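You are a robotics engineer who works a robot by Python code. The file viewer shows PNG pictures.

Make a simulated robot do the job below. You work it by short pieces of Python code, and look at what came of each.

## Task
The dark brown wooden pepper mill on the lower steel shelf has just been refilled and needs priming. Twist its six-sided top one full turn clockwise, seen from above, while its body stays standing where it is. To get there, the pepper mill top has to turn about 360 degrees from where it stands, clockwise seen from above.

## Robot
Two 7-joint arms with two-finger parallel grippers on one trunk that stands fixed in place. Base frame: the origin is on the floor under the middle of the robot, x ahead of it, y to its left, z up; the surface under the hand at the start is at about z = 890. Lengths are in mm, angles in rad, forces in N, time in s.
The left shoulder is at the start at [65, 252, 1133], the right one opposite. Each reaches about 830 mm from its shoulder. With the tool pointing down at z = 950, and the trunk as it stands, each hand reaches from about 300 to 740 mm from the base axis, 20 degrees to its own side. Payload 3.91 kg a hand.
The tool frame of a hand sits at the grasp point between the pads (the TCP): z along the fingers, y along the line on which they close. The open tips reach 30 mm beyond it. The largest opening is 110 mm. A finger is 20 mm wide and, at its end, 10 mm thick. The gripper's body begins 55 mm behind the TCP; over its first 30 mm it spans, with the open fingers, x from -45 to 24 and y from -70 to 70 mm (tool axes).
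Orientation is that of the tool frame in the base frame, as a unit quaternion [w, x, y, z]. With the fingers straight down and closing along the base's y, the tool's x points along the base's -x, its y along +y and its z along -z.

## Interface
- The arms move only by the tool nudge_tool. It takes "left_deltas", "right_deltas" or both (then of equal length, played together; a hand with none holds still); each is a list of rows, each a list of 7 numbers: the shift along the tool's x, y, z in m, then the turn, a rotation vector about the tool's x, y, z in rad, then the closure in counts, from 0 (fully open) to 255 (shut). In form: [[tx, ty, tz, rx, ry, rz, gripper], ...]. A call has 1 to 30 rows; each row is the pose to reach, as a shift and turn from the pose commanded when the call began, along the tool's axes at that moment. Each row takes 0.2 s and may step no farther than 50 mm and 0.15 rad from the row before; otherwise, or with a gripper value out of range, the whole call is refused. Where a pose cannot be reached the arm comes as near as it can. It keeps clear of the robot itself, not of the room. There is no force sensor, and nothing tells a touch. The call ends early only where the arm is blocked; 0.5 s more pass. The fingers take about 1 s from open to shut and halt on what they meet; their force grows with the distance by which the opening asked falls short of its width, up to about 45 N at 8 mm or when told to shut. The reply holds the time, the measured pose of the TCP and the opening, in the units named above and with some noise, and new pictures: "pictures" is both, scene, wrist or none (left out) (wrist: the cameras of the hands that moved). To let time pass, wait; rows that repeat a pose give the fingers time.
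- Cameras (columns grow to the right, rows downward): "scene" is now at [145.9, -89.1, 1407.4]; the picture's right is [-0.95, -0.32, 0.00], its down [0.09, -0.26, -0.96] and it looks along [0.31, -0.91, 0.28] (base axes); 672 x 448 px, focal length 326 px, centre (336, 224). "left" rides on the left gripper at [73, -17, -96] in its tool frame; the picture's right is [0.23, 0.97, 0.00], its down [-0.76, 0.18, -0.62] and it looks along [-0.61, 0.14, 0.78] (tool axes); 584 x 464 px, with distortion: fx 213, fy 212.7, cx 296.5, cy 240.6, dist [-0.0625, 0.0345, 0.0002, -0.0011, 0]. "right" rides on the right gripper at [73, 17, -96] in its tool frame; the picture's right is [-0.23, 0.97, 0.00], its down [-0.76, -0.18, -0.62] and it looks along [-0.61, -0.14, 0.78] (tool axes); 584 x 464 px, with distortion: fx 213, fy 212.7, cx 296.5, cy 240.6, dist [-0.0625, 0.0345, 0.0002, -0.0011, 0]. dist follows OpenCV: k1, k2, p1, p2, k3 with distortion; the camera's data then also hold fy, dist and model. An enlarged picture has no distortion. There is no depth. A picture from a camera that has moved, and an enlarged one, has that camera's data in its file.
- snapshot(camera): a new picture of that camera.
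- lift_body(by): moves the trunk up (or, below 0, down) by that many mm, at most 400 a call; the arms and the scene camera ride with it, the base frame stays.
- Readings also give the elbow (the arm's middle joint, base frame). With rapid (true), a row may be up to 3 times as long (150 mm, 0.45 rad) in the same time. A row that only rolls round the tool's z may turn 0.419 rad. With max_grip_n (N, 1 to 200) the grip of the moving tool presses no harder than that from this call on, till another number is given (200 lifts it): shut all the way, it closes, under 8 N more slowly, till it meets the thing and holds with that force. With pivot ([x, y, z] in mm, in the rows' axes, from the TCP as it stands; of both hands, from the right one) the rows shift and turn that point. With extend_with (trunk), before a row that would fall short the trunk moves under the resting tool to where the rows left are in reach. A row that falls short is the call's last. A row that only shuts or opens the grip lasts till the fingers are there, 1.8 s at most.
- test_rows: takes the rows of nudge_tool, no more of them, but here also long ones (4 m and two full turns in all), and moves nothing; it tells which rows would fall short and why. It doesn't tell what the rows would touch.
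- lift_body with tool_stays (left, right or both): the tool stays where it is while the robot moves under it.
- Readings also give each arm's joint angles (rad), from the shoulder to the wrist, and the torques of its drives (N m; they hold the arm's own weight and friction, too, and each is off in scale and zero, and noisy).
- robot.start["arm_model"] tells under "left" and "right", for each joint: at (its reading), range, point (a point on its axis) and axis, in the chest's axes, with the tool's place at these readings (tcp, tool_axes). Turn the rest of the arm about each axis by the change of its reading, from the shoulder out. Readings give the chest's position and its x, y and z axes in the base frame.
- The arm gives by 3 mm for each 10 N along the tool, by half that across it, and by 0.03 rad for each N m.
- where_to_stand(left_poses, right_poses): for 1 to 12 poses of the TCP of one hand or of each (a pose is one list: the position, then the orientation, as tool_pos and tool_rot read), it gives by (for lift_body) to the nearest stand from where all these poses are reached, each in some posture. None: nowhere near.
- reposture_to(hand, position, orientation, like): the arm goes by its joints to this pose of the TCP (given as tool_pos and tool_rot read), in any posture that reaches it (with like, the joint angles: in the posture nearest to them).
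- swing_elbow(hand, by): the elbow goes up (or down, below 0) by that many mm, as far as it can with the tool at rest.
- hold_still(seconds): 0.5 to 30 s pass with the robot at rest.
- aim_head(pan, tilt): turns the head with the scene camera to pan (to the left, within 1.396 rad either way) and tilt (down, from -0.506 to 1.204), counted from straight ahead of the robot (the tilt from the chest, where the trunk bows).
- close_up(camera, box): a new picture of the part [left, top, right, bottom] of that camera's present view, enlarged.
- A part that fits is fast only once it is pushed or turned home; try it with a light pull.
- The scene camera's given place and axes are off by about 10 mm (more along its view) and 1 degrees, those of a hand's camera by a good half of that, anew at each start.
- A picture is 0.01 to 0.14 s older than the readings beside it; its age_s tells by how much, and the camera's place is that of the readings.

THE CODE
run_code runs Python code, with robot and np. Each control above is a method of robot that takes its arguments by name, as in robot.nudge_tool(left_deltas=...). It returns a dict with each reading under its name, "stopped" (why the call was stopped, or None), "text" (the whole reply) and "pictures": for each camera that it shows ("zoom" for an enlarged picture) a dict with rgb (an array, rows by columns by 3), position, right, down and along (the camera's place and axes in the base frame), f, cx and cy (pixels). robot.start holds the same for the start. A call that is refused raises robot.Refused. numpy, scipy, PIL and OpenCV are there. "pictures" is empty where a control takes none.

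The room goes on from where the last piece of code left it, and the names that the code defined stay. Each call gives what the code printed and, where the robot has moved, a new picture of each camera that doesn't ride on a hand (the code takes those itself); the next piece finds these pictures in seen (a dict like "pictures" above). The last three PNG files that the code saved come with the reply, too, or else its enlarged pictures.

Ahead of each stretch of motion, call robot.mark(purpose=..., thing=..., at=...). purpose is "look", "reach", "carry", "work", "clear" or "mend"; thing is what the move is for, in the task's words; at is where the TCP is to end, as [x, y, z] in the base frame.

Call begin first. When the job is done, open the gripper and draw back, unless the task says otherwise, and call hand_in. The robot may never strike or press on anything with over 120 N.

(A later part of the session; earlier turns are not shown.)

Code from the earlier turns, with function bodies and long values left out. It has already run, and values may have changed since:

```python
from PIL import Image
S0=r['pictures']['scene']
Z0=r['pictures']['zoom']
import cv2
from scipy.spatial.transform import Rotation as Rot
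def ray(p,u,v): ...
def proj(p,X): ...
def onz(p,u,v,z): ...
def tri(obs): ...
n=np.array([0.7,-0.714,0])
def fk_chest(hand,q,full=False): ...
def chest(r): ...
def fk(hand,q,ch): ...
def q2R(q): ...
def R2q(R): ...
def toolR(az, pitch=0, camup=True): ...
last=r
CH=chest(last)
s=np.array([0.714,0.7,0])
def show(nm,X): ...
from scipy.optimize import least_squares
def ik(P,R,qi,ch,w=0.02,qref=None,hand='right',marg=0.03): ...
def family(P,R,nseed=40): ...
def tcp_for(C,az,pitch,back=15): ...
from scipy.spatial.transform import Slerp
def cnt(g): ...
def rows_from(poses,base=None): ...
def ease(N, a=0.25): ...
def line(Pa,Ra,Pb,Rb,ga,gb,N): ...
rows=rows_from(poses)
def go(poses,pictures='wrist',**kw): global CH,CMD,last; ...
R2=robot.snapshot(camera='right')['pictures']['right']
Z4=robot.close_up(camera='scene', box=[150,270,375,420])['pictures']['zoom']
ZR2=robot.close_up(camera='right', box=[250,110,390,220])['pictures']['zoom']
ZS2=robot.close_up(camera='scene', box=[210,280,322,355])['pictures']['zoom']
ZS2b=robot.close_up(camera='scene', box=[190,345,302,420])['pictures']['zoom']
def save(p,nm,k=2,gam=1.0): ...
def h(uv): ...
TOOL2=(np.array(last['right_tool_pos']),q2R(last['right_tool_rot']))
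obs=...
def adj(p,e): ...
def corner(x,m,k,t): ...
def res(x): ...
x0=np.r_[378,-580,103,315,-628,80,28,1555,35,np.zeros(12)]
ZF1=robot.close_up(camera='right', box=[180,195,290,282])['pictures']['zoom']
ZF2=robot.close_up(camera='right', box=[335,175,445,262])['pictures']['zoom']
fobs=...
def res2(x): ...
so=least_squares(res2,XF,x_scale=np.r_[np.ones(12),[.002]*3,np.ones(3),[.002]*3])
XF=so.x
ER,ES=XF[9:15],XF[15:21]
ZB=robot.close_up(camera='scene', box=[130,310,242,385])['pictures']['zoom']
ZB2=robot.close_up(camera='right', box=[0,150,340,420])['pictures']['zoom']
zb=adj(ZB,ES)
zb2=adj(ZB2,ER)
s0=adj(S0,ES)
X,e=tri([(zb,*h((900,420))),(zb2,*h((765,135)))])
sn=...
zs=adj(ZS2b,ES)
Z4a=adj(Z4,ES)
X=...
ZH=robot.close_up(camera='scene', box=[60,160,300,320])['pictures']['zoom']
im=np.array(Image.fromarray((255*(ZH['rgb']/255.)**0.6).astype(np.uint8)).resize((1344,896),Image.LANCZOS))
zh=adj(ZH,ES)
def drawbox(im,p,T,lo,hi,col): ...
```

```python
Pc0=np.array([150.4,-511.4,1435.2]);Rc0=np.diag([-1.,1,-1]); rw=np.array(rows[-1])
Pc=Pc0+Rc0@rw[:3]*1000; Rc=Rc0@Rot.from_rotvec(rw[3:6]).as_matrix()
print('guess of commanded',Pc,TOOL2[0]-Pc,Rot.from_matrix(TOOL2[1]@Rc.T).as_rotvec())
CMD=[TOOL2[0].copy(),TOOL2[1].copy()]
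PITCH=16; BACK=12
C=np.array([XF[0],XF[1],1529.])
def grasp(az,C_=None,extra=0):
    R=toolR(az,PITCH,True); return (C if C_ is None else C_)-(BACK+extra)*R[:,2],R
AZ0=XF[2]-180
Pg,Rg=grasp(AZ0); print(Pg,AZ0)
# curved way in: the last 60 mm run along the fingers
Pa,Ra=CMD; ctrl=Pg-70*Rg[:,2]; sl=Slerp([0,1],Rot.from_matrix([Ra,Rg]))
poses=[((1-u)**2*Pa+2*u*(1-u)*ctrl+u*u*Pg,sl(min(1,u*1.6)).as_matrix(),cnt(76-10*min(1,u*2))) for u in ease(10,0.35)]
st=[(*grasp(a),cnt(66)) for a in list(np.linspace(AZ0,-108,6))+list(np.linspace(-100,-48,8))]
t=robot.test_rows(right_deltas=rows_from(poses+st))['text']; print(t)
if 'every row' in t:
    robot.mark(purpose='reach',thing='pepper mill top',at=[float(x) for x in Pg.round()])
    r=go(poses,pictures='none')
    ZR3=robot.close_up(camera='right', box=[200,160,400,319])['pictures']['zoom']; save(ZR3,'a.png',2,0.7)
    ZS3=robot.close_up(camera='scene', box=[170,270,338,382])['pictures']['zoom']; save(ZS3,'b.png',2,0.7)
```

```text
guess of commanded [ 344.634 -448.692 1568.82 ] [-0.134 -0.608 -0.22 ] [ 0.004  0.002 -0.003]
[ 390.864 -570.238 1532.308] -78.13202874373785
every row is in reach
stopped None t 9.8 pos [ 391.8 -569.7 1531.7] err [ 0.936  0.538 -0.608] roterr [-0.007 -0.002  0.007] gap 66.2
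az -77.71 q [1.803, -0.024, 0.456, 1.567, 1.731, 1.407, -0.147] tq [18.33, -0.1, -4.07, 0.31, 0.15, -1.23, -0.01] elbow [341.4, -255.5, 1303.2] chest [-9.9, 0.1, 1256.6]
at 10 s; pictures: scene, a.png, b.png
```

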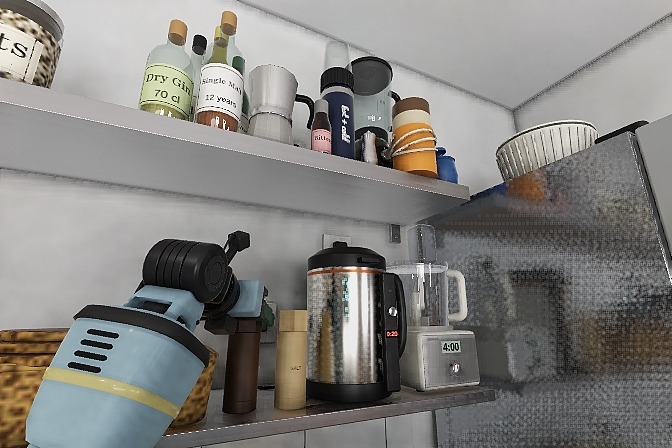

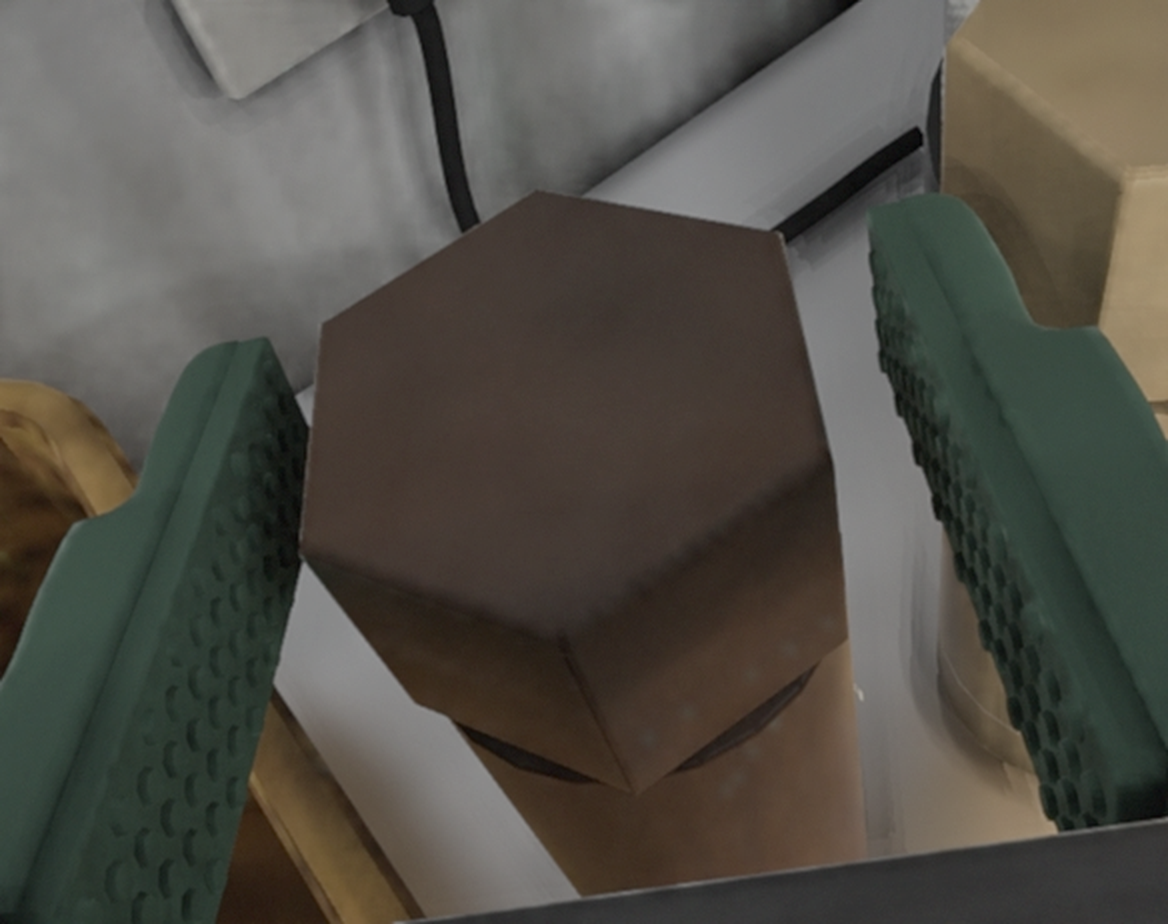

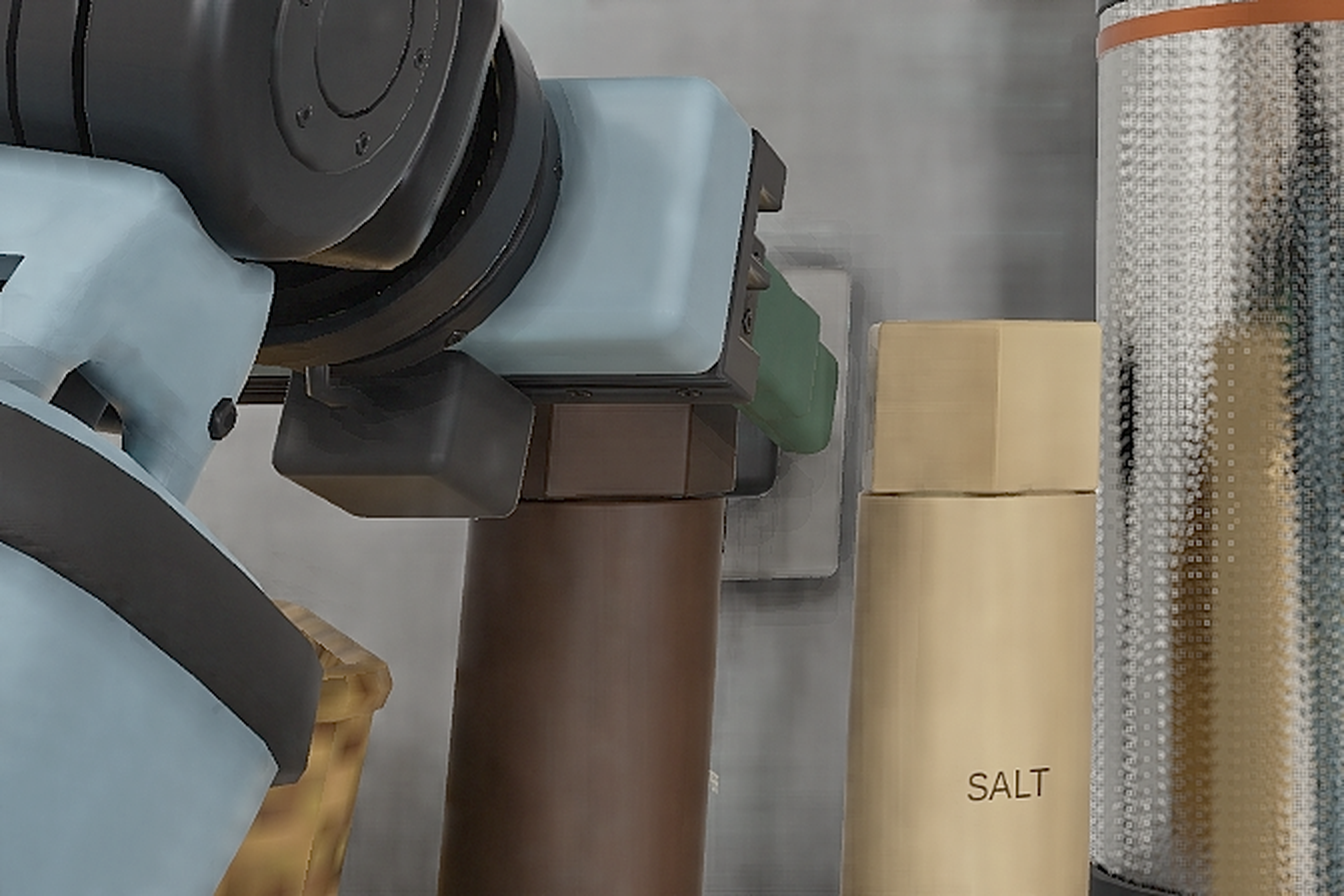

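```python
TOOL3=(np.array(last['right_tool_pos']),q2R(last['right_tool_rot']))
obs3=[(k,1,h(uv)) for k,uv in enumerate([(563,636),(834,461),(782,233),(539,189),(321,323),(299,552)])]+[(k,0,h(uv)) for k,uv in [(0,(636,795)),(1,(849,637)),(5,(415,703))]]
def res3(x):
    p=adj(adj(ZR3,x[21:27]),x[9:15]); o=[]
    for k,t,uv in obs3: o+=list((proj(p,corner(x,0,k,t))[0]-uv)/1.5)
    p=adj(ZR3,x[9:15])
    for X,uv in [((9.7,-33.8,29.7),h((266,337))),((9.7,33.8,29.7),h((869,211)))]: o+=list((proj(p,TOOL3[0]+TOOL3[1]@np.array(X))[0]-uv)/3)
    return np.r_[res2(x[:21]),o,x[21:24]/0.4,x[24:27]/0.002]
so=least_squares(res3,np.r_[XF,np.zeros(6)],x_scale=np.r_[np.ones(12),[.002]*3,np.ones(3),[.002]*3,np.ones(3),[.002]*3]); X3=so.x
print(X3,np.sqrt(np.mean(so.fun**2)),so.fun[-28:])
print('sd',np.sqrt(np.diag(np.linalg.inv(so.jac.T@so.jac)))[:9])
print('axis in tool',TOOL3[1].T@(np.r_[X3[:2],1529]-TOOL3[0]))
S3=robot.snapshot(camera='scene')['pictures']['scene']; s3=adj(S3,X3[15:21])
im=np.array(Image.fromarray(S3['rgb']).resize((1344,896),Image.LANCZOS))
_,_,pts,axs=fk('right',np.array(last['right_joint angles']),CH)
W=pts[5];a=axs[4]; e1=axs[5]; e2=np.cross(a,e1); print(W,a,e1)
for d in (60,100,140,180):
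    for rad,col in ((50,(255,0,0)),(60,(255,255,0))):
        th=np.linspace(0,2*np.pi,40); U=proj(s3,W-np.sign(a[2])*a*d+rad*(np.outer(np.cos(th),e1)+np.outer(np.sin(th),e2)))*2
        cv2.polylines(im,[U.round().astype(np.int32)],True,col,1)
Image.fromarray(im[400:,:700]).resize((1400,992)).save('a.png')
q=np.array(last['right_joint angles'])
for az in (-88,-98,-103,-108):
    q,e,er=ik(*grasp(az),q,CH,w=0.005); _,_,pts,axs=fk('right',q,CH); a=axs[4]*np.sign(axs[4][2])
    print(az,q,'el',pts[3].round(),[(d,round((pts[5]-a*d)@n),round((pts[5]-a*d)@s),round((pts[5]-a*d)[2])) for d in (0,60,100,140,200)])
```

```text
[ 393.354 -580.376  101.675  328.355 -627.827   63.099   27.884 1541.227   34.525   -1.034   -5.01     4.778    0.002   -0.003    0.001   -9.407    9.237
   -5.32     0.001   -0.008    0.004   -0.134   -0.368    0.104    0.001   -0.      -0.001] 0.807299367128934 [ 0.678  2.334 -0.87  -1.728 -0.647 -0.455 -0.246 -0.321 -0.165  0.231  0.331 -1.643  0.529 -0.44  -1.084  1.068  1.261  0.27  -0.663  1.272 -2.315  1.802
 -0.336 -0.921  0.259  0.594 -0.199 -0.421]
sd [0.494 0.79  0.268 0.573 0.899 0.355 0.098 0.723 0.159]
axis in tool [ 0.295  0.754 11.091]
[ 353.178 -391.573 1583.292] [-0.054 -0.44   0.896] [0.976 0.168 0.142]
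-88 [1.794 0.018 0.398 1.448 1.589 1.451 0.041] el [ 340. -269. 1303.] [(0, 547, 5, 1585), (60, 528, 19, 1530), (100, 516, 28, 1493), (140, 503, 37, 1456), (200, 484, 51, 1401)]
-98 [1.801 0.066 0.347 1.306 1.463 1.52  0.219] el [ 338. -284. 1306.] [(0, 572, 28, 1585), (60, 550, 35, 1529), (100, 536, 40, 1492), (140, 521, 44, 1455), (200, 499, 51, 1400)]
-103 [1.814 0.091 0.325 1.225 1.405 1.565 0.304] el [ 337. -292. 1311.] [(0, 586, 37, 1585), (60, 562, 41, 1530), (100, 546, 44, 1493), (140, 530, 47, 1457), (200, 507, 50, 1402)]
-108 [1.833 0.117 0.304 1.135 1.351 1.615 0.388] el [ 335. -300. 1317.] [(0, 601, 46, 1585), (60, 575, 47, 1531), (100, 557, 47, 1495), (140, 540, 48, 1459), (200, 514, 49, 1404)]
at 10 s; pictures: a.png
```

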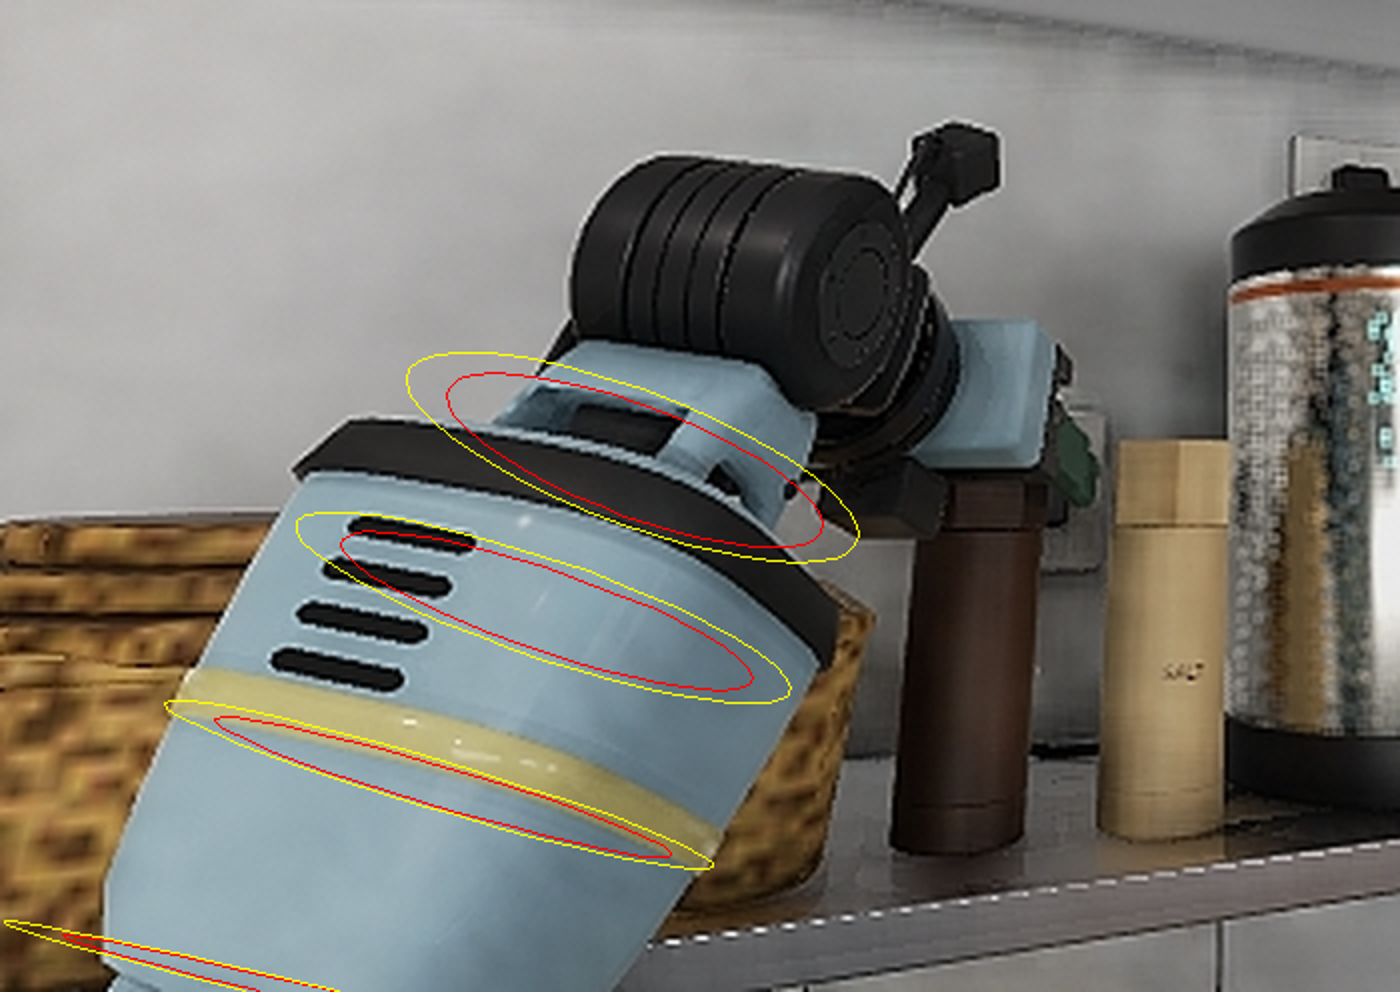

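```python
ER,ES=X3[9:15],X3[15:21]
p=adj(ZF2,ER)
for uv in [(237,210),(345,181),(410,192),(555,415),(675,421),(850,670),(1035,900)]:
    o,d=ray(p,*h(uv)); o=TOOL2[1].T@(o-TOOL2[0]); d=TOOL2[1].T@d; X=o+d*(9.7-o[0])/d[0]; print(uv,(X-[0,37.9,0]).round(1))
B0=robot.close_up(camera='scene', box=[190,345,302,420])['pictures']['zoom']
C=np.array([393.0,-580.8,1529.])
robot.mark(purpose='work',thing='pepper mill top',at=[float(x) for x in grasp(-103)[0].round()])
P,R=grasp(AZ0)
r=go([(P,R,255.)]*5,pictures='none',max_grip_n=20)
G1=robot.close_up(camera='right', box=[200,160,400,319])['pictures']['zoom']
if 44<r['right_finger_gap']<53:
    r=go([(*grasp(AZ0+(-103-AZ0)*u),255.) for u in ease(6,0.3)],pictures='none')
G2=robot.close_up(camera='right', box=[200,160,400,319])['pictures']['zoom']
B1=robot.close_up(camera='scene', box=[190,345,302,420])['pictures']['zoom']
def pair(a,b,nm,gam=0.6):
    Image.fromarray((255*(np.hstack([a['rgb'],b['rgb']])/255.)**gam).astype(np.uint8)).save(nm)
pair(G1,G2,'a.png');pair(B0,B1,'b.png')
T1=robot.close_up(camera='scene', box=[110,270,335,420])['pictures']['zoom']; save(T1,'c.png',2,0.7)
```

```text
(237, 210) [ 9.7  0.1 29.6]
(345, 181) [ 9.7  6.5 30.4]
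(410, 192) [ 9.7  9.4 27.5]
(555, 415) [9.7 9.4 3.1]
(675, 421) [ 9.7 14.1  0.8]
(850, 670) [  9.7  13.8 -18.3]
(1035, 900) [  9.7  14.4 -31.8]
stopped None t 11.5 pos [ 392.6 -569.5 1532.3] err [ 1.972  0.011 -0.008] roterr [-0.01  -0.004  0.006] gap 54.5
az -77.77 q [1.801, -0.026, 0.454, 1.567, 1.73, 1.408, -0.145] tq [18.97, 0.07, -4.55, -0.04, 0.16, -1.15, 0.01] elbow [340.2, -257.3, 1304.5] chest [-9.9, 0.1, 1256.6]
at 12 s; pictures: scene, a.png, b.png, c.png
```

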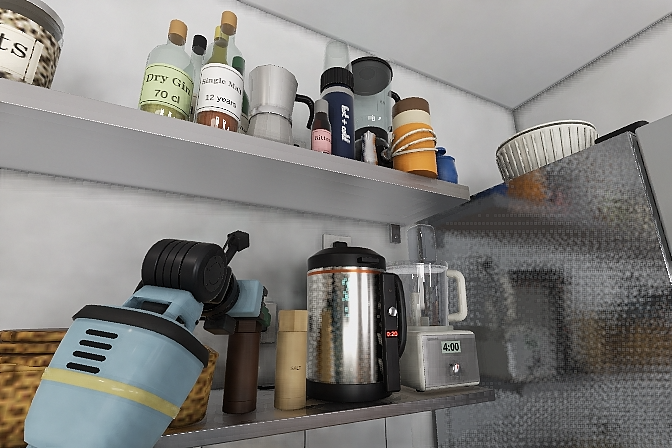

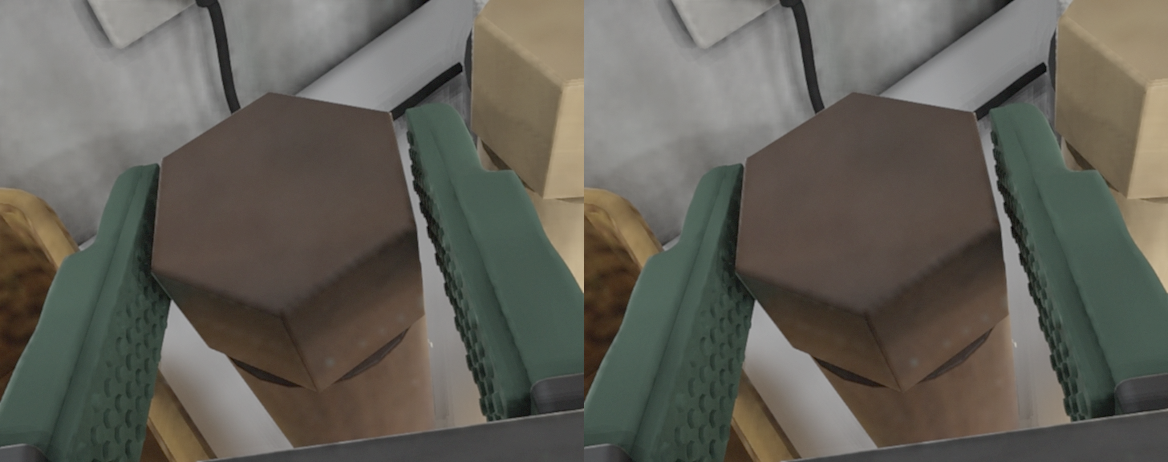

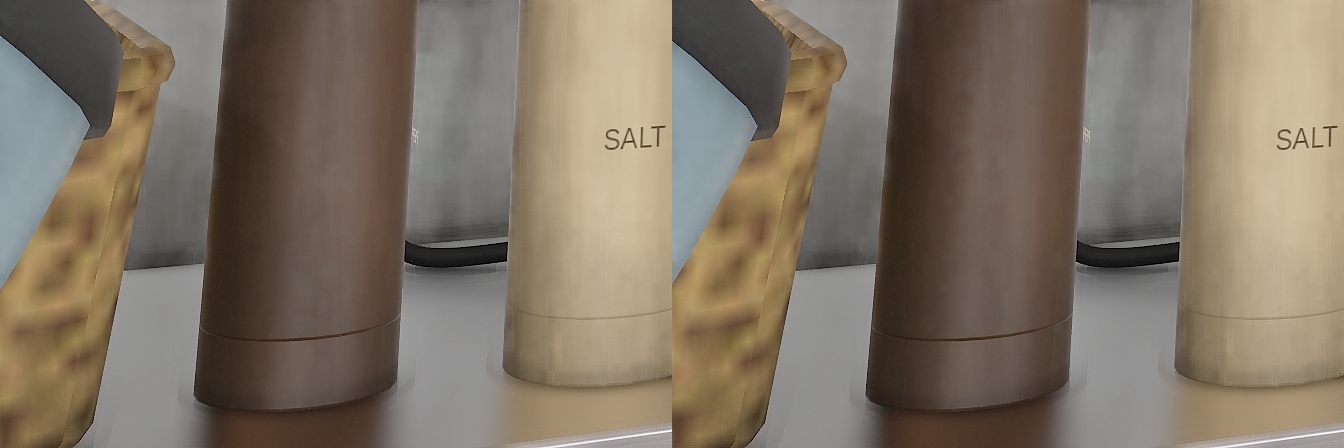

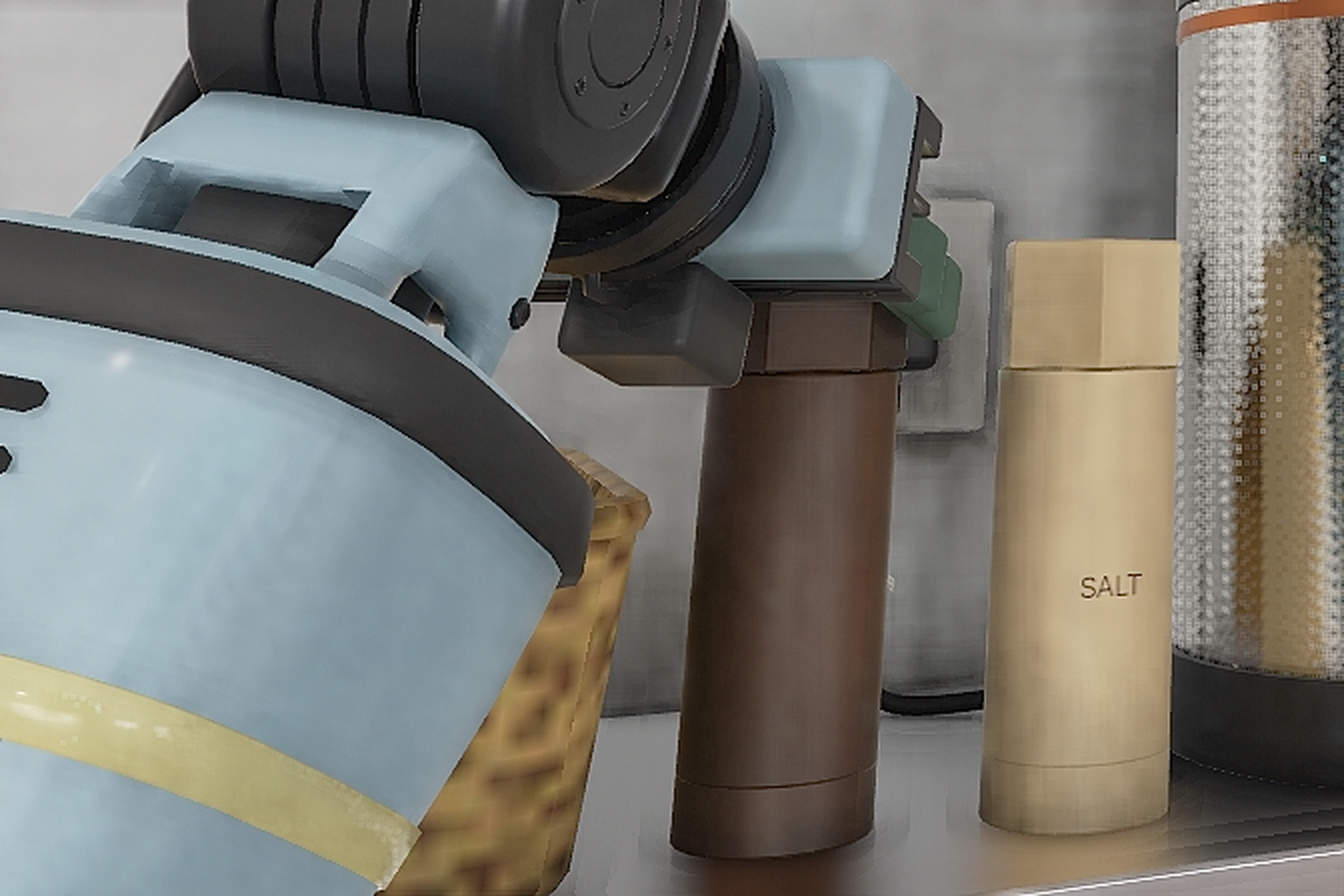

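```python
r=robot.snapshot(camera='right'); print(r['text']); print(r.keys())
G3=robot.close_up(camera='right', box=[220,175,380,302])['pictures']['zoom']; save(G3,'a.png',2,0.6)
G4=robot.close_up(camera='scene', box=[200,290,312,365])['pictures']['zoom']; save(G4,'b.png',2,0.6)
print(last['text'])
```

```text
taken
dict_keys(['stopped', 'text', 'taken', 'pictures'])
t: 11.5
left_tool_pos: [485.4, 253.1, 1422.9]
left_tool_rot: [0.001, 0.0, 1.0, -0.001]
left_finger_gap: 110.0
left_joint angles: [2.506, 0.442, -1.869, 0.955, -1.018, 2.014, -2.608]
left_joint torques: [22.55, -1.42, 3.12, -5.15, -0.1, -0.11, 0.13]
left_elbow: [239.6, 368.1, 1468.4]
right_tool_pos: [392.6, -569.5, 1532.3]
right_tool_rot: [0.38, 0.619, -0.5, 0.472]
right_finger_gap: 54.5
right_joint angles: [1.801, -0.026, 0.454, 1.567, 1.73, 1.408, -0.145]
right_joint torques: [18.97, 0.07, -4.55, -0.04, 0.16, -1.15, 0.01]
right_elbow: [340.2, -257.3, 1304.5]
right joints allow a turn about the tool's z of: [3.142, -3.142]
trunk travel left (down, up): [-506.0, 8.0]
chest position: [-9.9, 0.1, 1256.6]
chest axes: [[0.9879, 0.0, -0.1554], [0.0, 1.0, 0.0], [0.1554, 0.0, 0.9879]]
head pan, tilt: [-1.244, -0.281]
at 12 s; pictures: a.png, b.png
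```

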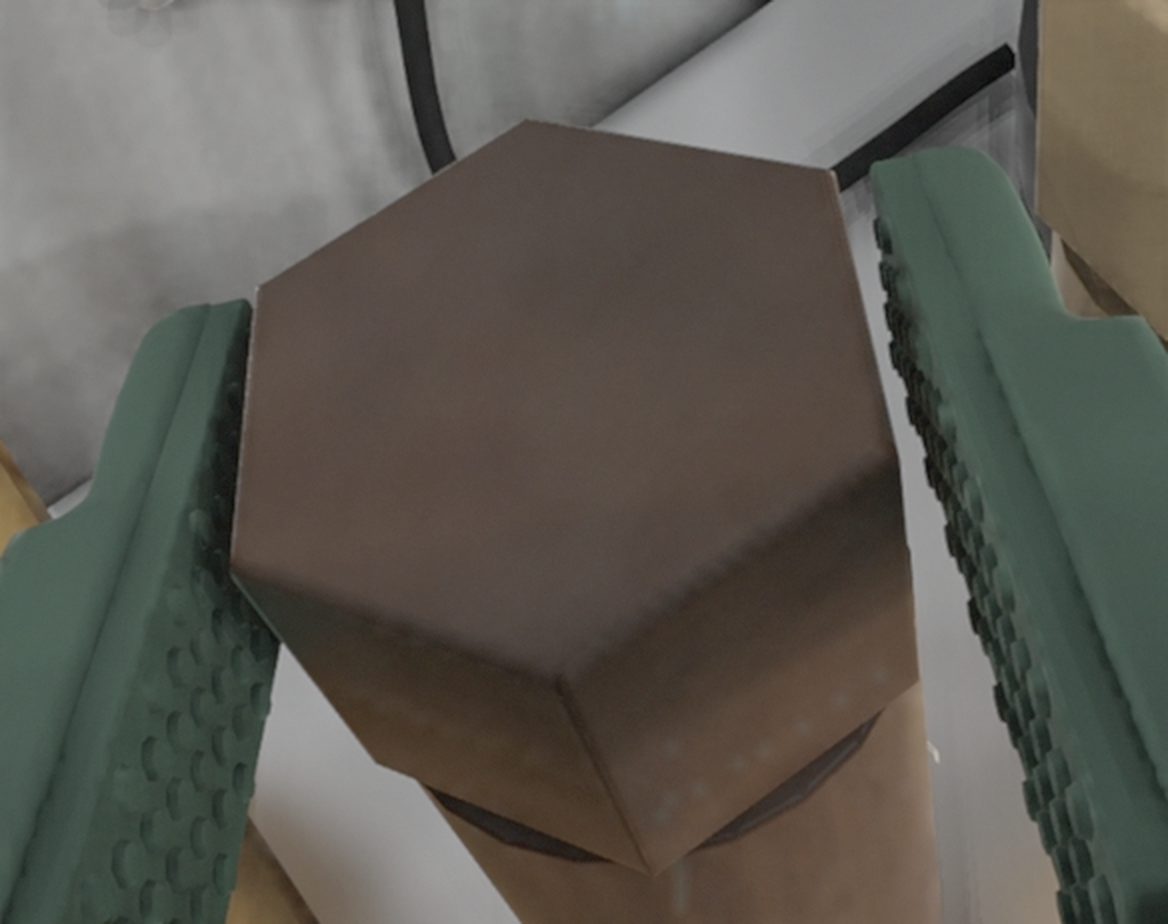

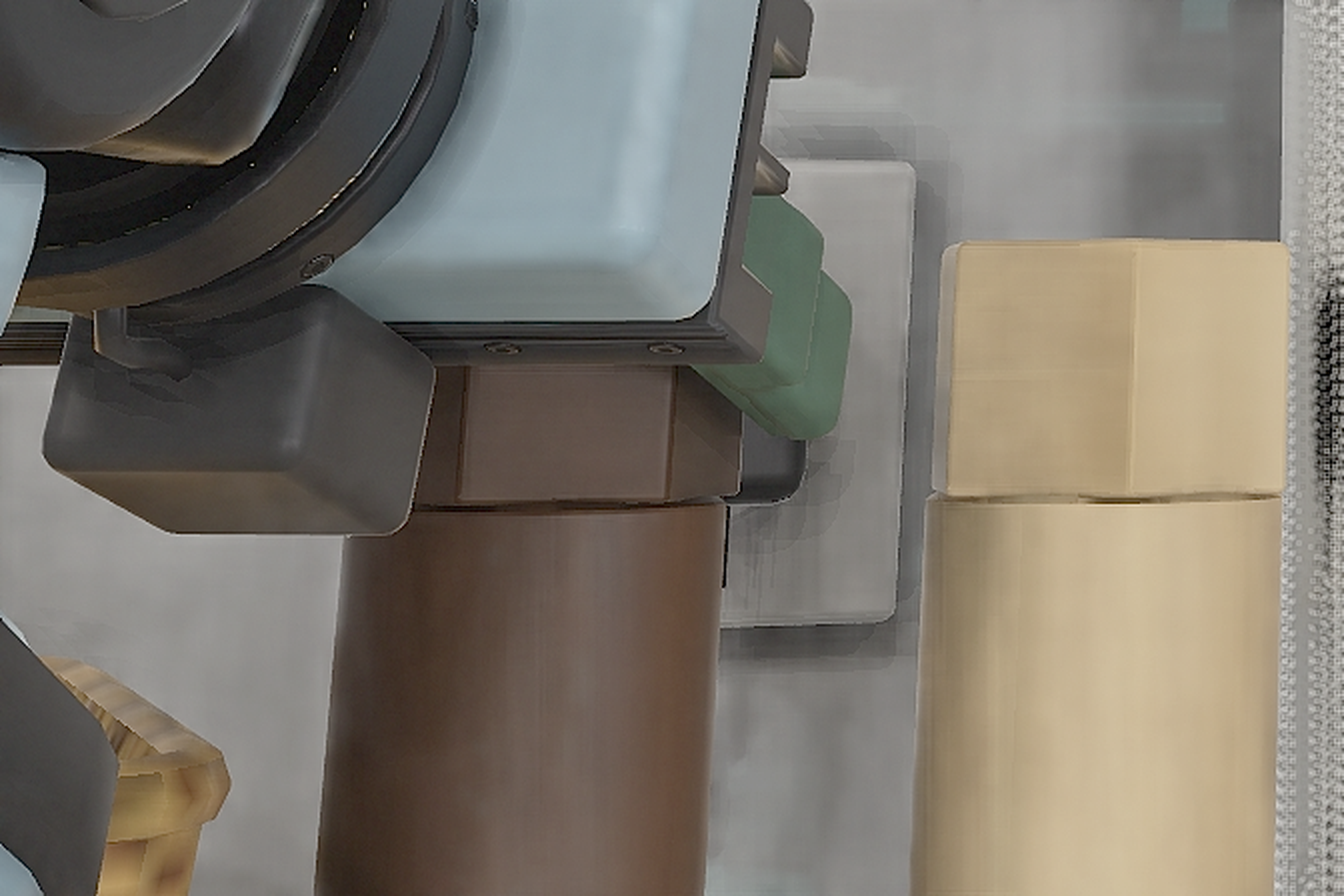

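```python
TOOL4=(np.array(last['right_tool_pos']),q2R(last['right_tool_rot']))
def fit_hex(p,pts,x0=None):
    pa=adj(p,ER)
    def f(v):
        x=X3.copy(); x[:3]=v[:3]; x[7]=v[3]
        return np.concatenate([proj(pa,corner(x,0,k,t))[0]-uv for k,t,uv in pts])
    so=least_squares(f,np.r_[X3[:3],X3[7]] if x0 is None else x0); return so.x,np.sqrt(np.mean(so.fun**2))
v,e=fit_hex(G3,[(k,1,h(uv)) for k,uv in enumerate([(560,676),(900,455),(836,170),(528,119),(257,287),(230,570)])]+[(0,0,h((653,878))),(1,0,h((919,680))),(5,0,h((378,763)))])
print(v,e,'axis in tool',TOOL4[1].T@(np.r_[v[:2],1529]-TOOL4[0]))
p=adj(G3,ER)
for uv in [(250,298),(871,163)]:
    o,d=ray(p,*h(uv)); o=TOOL4[1].T@(o-TOOL4[0]); d=TOOL4[1].T@d; X=o+d*(9.7-o[0])/d[0]; print(uv,X.round(1))
# has the mill moved in the scene camera?
def shift(a,b,box):
    x0,y0,x1,y1=box; f=lambda p:cv2.cvtColor(p['rgb'],cv2.COLOR_RGB2GRAY).astype(np.float32)[y0:y1,x0:x1]
    w=np.eye(2,3,dtype=np.float32)
    _,w=cv2.findTransformECC(f(a),f(b),w,cv2.MOTION_TRANSLATION,(3,100,1e-5),None,5); return w[:,2].round(2)
print('foot',shift(B0,B1,(180,300,420,430)),'upper',shift(B0,B1,(190,0,440,120)),'salt',shift(B0,B1,(490,280,670,400)))
```

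```text
[ 394.055 -579.134  101.436 1541.356] 1.6233460061227305 axis in tool [-0.595  0.62  10.251]
(250, 298) [  9.7 -27.3  28.8]
(871, 163) [ 9.7 28.9 29.6]
foot [-0.23 -0.24] upper [-0.53  0.48] salt [-0.21  0.1 ]
at 12 s; pictures: none, as the robot has not moved
```

```python
robot.mark(purpose='work',thing='pepper mill top',at=[float(x) for x in grasp(-103)[0].round()])
r=go([(*grasp(AZ0+(-103-AZ0)*u),255.) for u in ease(6,0.3)],pictures='none')
TOOL5=(np.array(last['right_tool_pos']),q2R(last['right_tool_rot']))
G5=robot.close_up(camera='right', box=[220,175,380,302])['pictures']['zoom']; save(G5,'a.png',2,0.6)
B2=robot.close_up(camera='scene', box=[190,345,302,420])['pictures']['zoom']
pair(B0,B2,'b.png')
T1=robot.close_up(camera='scene', box=[110,270,335,420])['pictures']['zoom']; save(T1,'c.png',2,0.7)
print('foot',shift(B0,B2,(180,300,420,430)),'upper',shift(B0,B2,(190,0,440,120)),'salt',shift(B0,B2,(490,280,670,400)))
```

```text
stopped None t 13.1 pos [ 397.  -570.7 1532.4] err [ 1.405 -1.139  0.092] roterr [-0.001 -0.003  0.002] gap 54.5
az -102.85 q [1.819, 0.077, 0.346, 1.222, 1.384, 1.548, 0.312] tq [19.93, -0.49, -2.95, 2.62, -0.35, -1.11, -0.05] elbow [338.7, -285.6, 1311.5] chest [-9.8, 0.1, 1256.6]
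foot [-3.61 -1.3 ] upper [-2.1  -6.46] salt [-0.76  0.17]
at 13 s; pictures: scene, a.png, b.png, c.png
```

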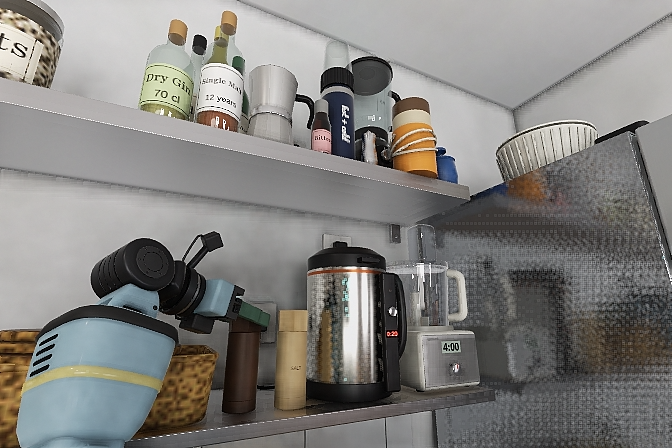

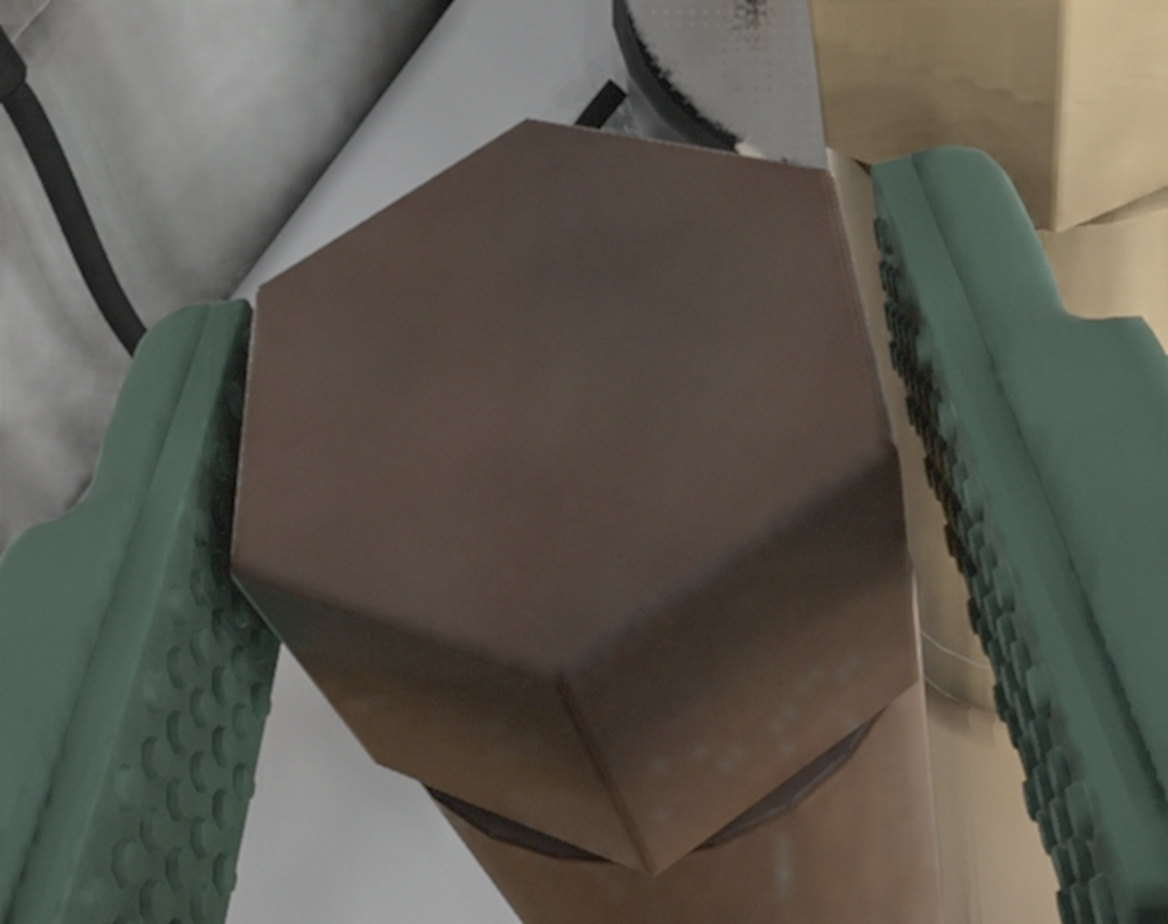

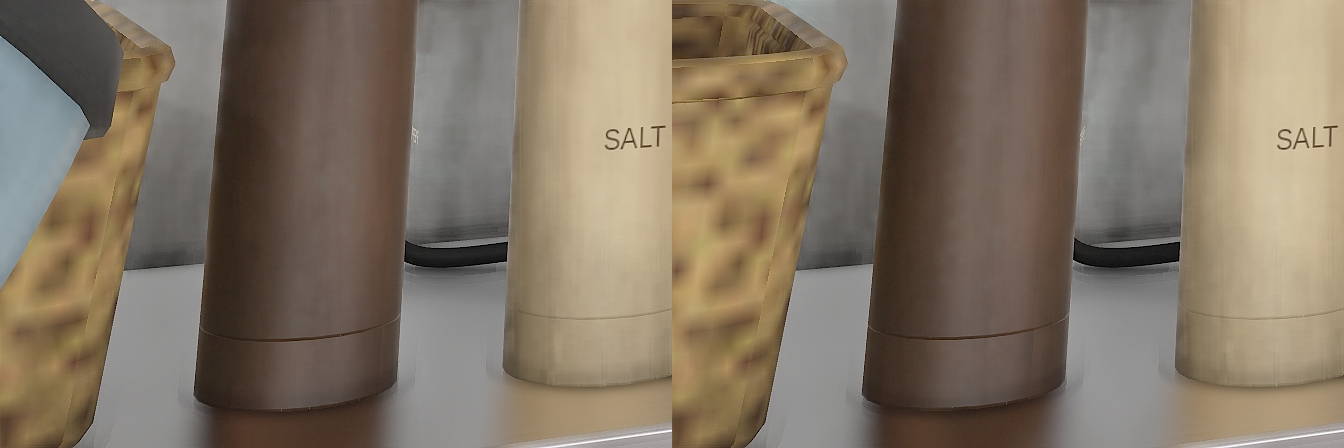

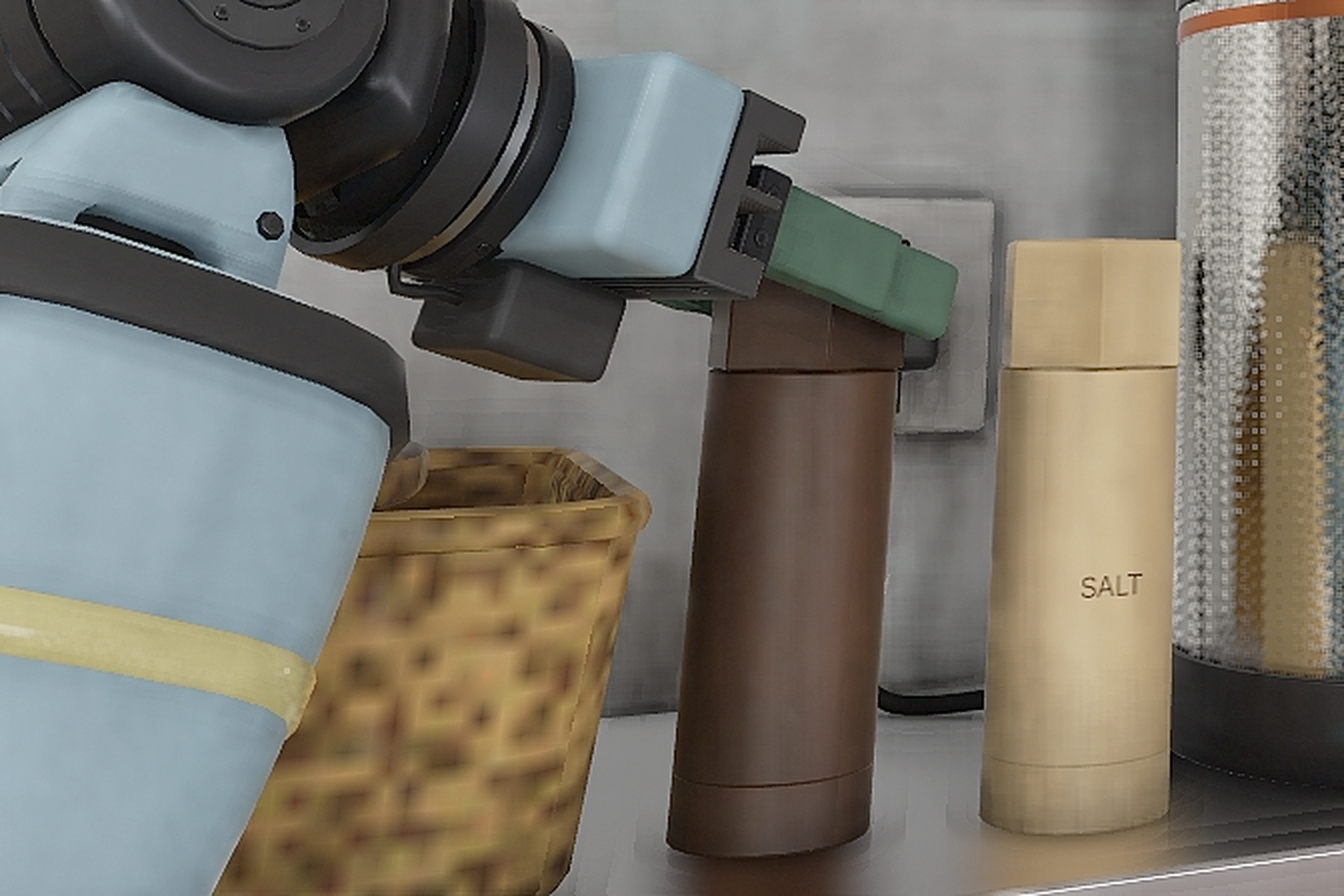

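```python
def crop(p,box,k,gam=0.6):
    x0,y0,x1,y1=box; a=(255*(p['rgb'][y0:y1,x0:x1]/255.)**gam).astype(np.uint8)
    return cv2.resize(a,None,fx=k,fy=k,interpolation=cv2.INTER_CUBIC)
def avg(cam,box,N=6):
    ps=[robot.close_up(camera=cam,box=box)['pictures']['zoom'] for _ in range(N)]
    p=dict(ps[0]); p['rgb']=np.mean([q['rgb'] for q in ps],0); return p
B2a=avg('scene',[190,345,302,420])
Image.fromarray(np.hstack([crop(p,(385,105,435,165),8) for p in (ZS2b,B1,B2a)])).save('a.png')
def grain(ps):
    out=[]
    for p in ps:
        g=np.asarray(p['rgb'],np.float32).mean(2)[0:420,185:430]
        g=cv2.GaussianBlur(g,(0,0),sigmaX=0.8,sigmaY=3); d=g/cv2.GaussianBlur(g,(0,0),8)-1
        out.append(np.clip(128+d*2500,0,255).astype(np.uint8))
    return cv2.resize(np.hstack(out),None,fx=2,fy=2)
B0a=dict(B0); B0a['rgb']=(B0['rgb'].astype(float)+B1['rgb']+ZS2b['rgb'])/3
Image.fromarray(grain([B0a,B2a])).save('b.png')
Image.fromarray(np.vstack([crop(p,(185,365,410,420),6,0.45) for p in (B0a,B2a)])).save('c.png')
```

```text
at 13 s; pictures: a.png, b.png, c.png
```

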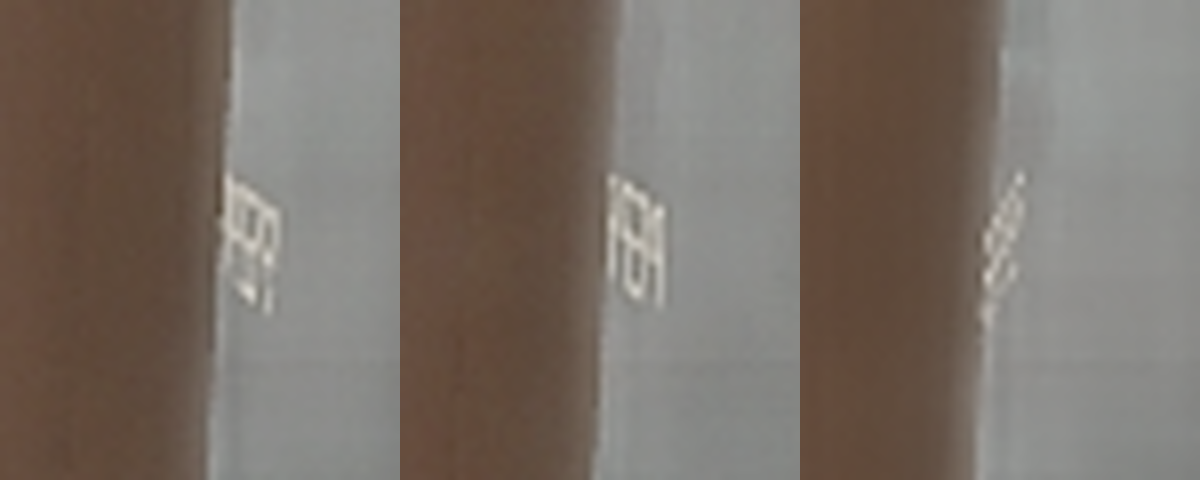

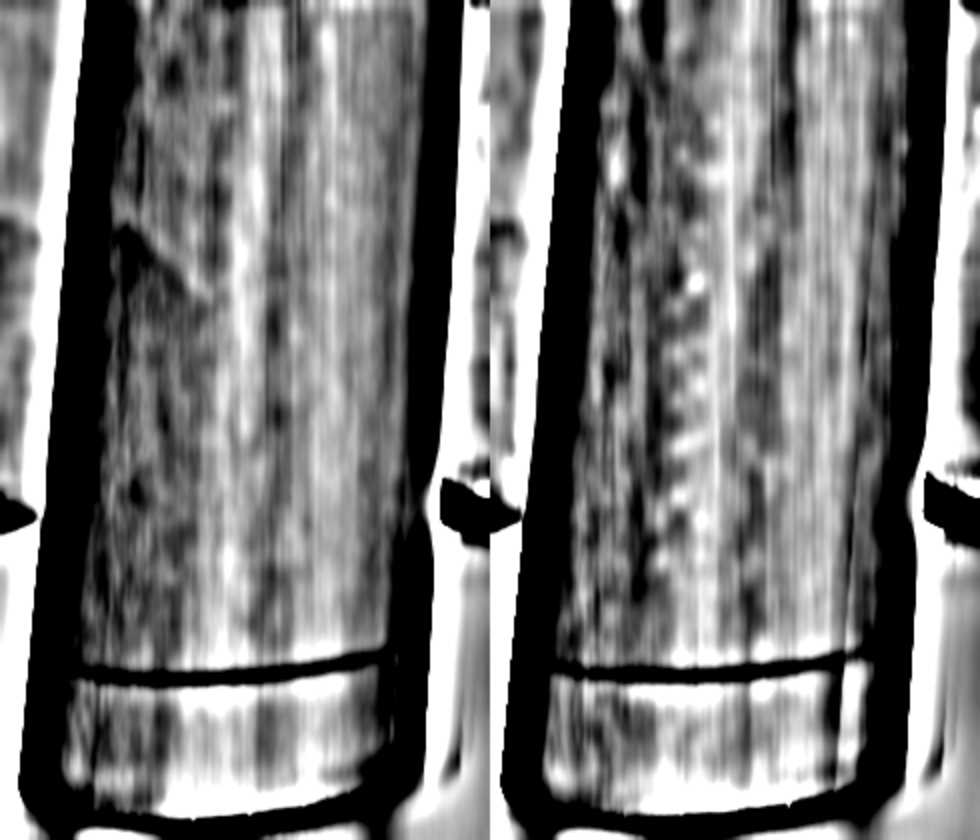

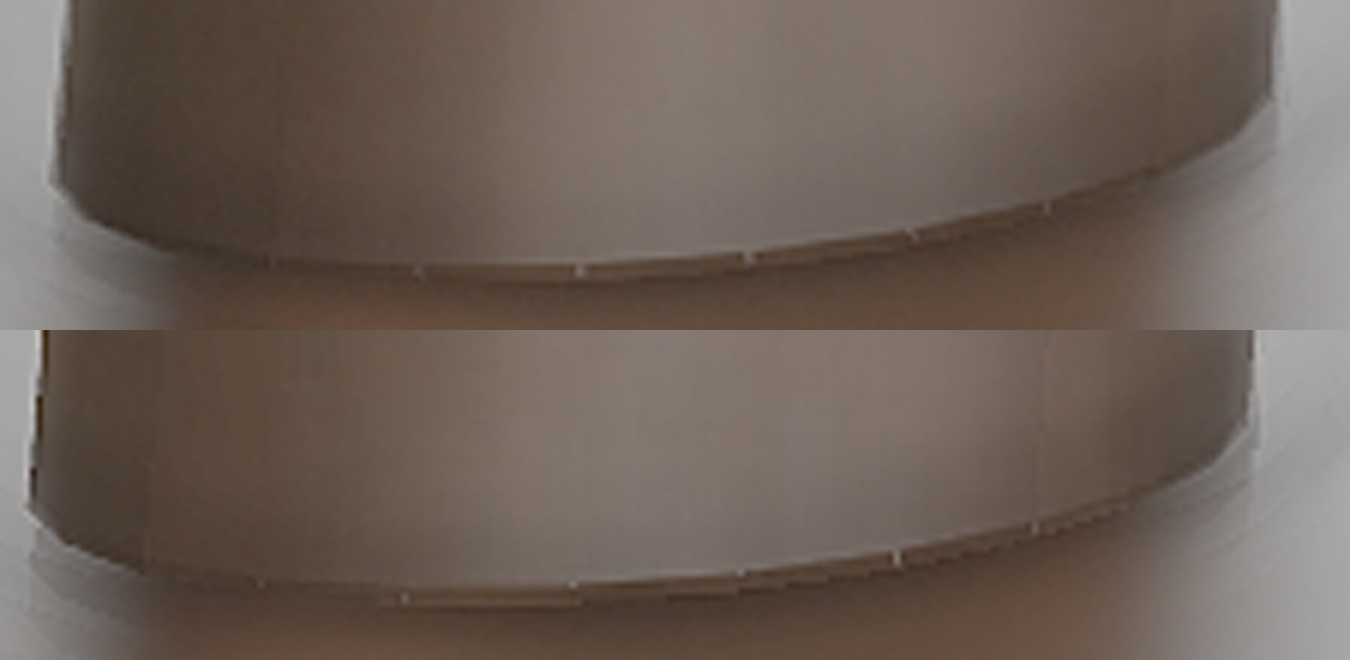

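```python
C=C-2*toolR(-103,PITCH)[:,2]; BACK=10; print(C,grasp(-103)[0]-CMD[0])
def gp(az,dz,g):
    P,R=grasp(az); return (P+[0,0,dz],R,g)
robot.mark(purpose='mend',thing='pepper mill body',at=[float(x) for x in grasp(-88)[0].round()])
r=go([gp(-103,1.0,255.)]+[gp(-103+15*u,1.0,255.) for u in ease(4,0.3)],pictures='none')
B3=avg('scene',[190,345,302,420])
def report(ps):
    Image.fromarray(np.hstack([crop(p,(375,105,435,165),7) for p in ps])).save('a.png')
    Image.fromarray(np.vstack([crop(p,(175,365,420,420),5,0.45) for p in ps])).save('b.png')
    print('foot',shift(B0a8,u8(ps[-1]),(180,300,420,430)),'upper',shift(B0a8,u8(ps[-1]),(190,0,440,120)),'salt',shift(B0a8,u8(ps[-1]),(490,280,670,400)))
def u8(p):
    q=dict(p); q['rgb']=np.asarray(p['rgb']).round().astype(np.uint8); return q
B0a8=u8(B0a)
report([B0a,B2a,B3])
```

```text
[ 393.432 -578.927 1529.551] [0. 0. 0.]
stopped None t 14.5 pos [ 392.8 -568.  1533.6] err [-0.297  1.32   0.292] roterr [-0.003  0.     0.   ] gap 54.5
az -87.98 q [1.792, 0.016, 0.396, 1.45, 1.592, 1.447, 0.042] tq [19.68, 0.2, -3.68, 0.87, -0.07, -1.11, 0.06] elbow [339.4, -270.3, 1301.7] chest [-9.6, 0.1, 1256.2]
foot [-1.49 -1.47] upper [-1.4  -4.88] salt [ 1.4  -1.22]
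at 14 s; pictures: scene, a.png, b.png
```

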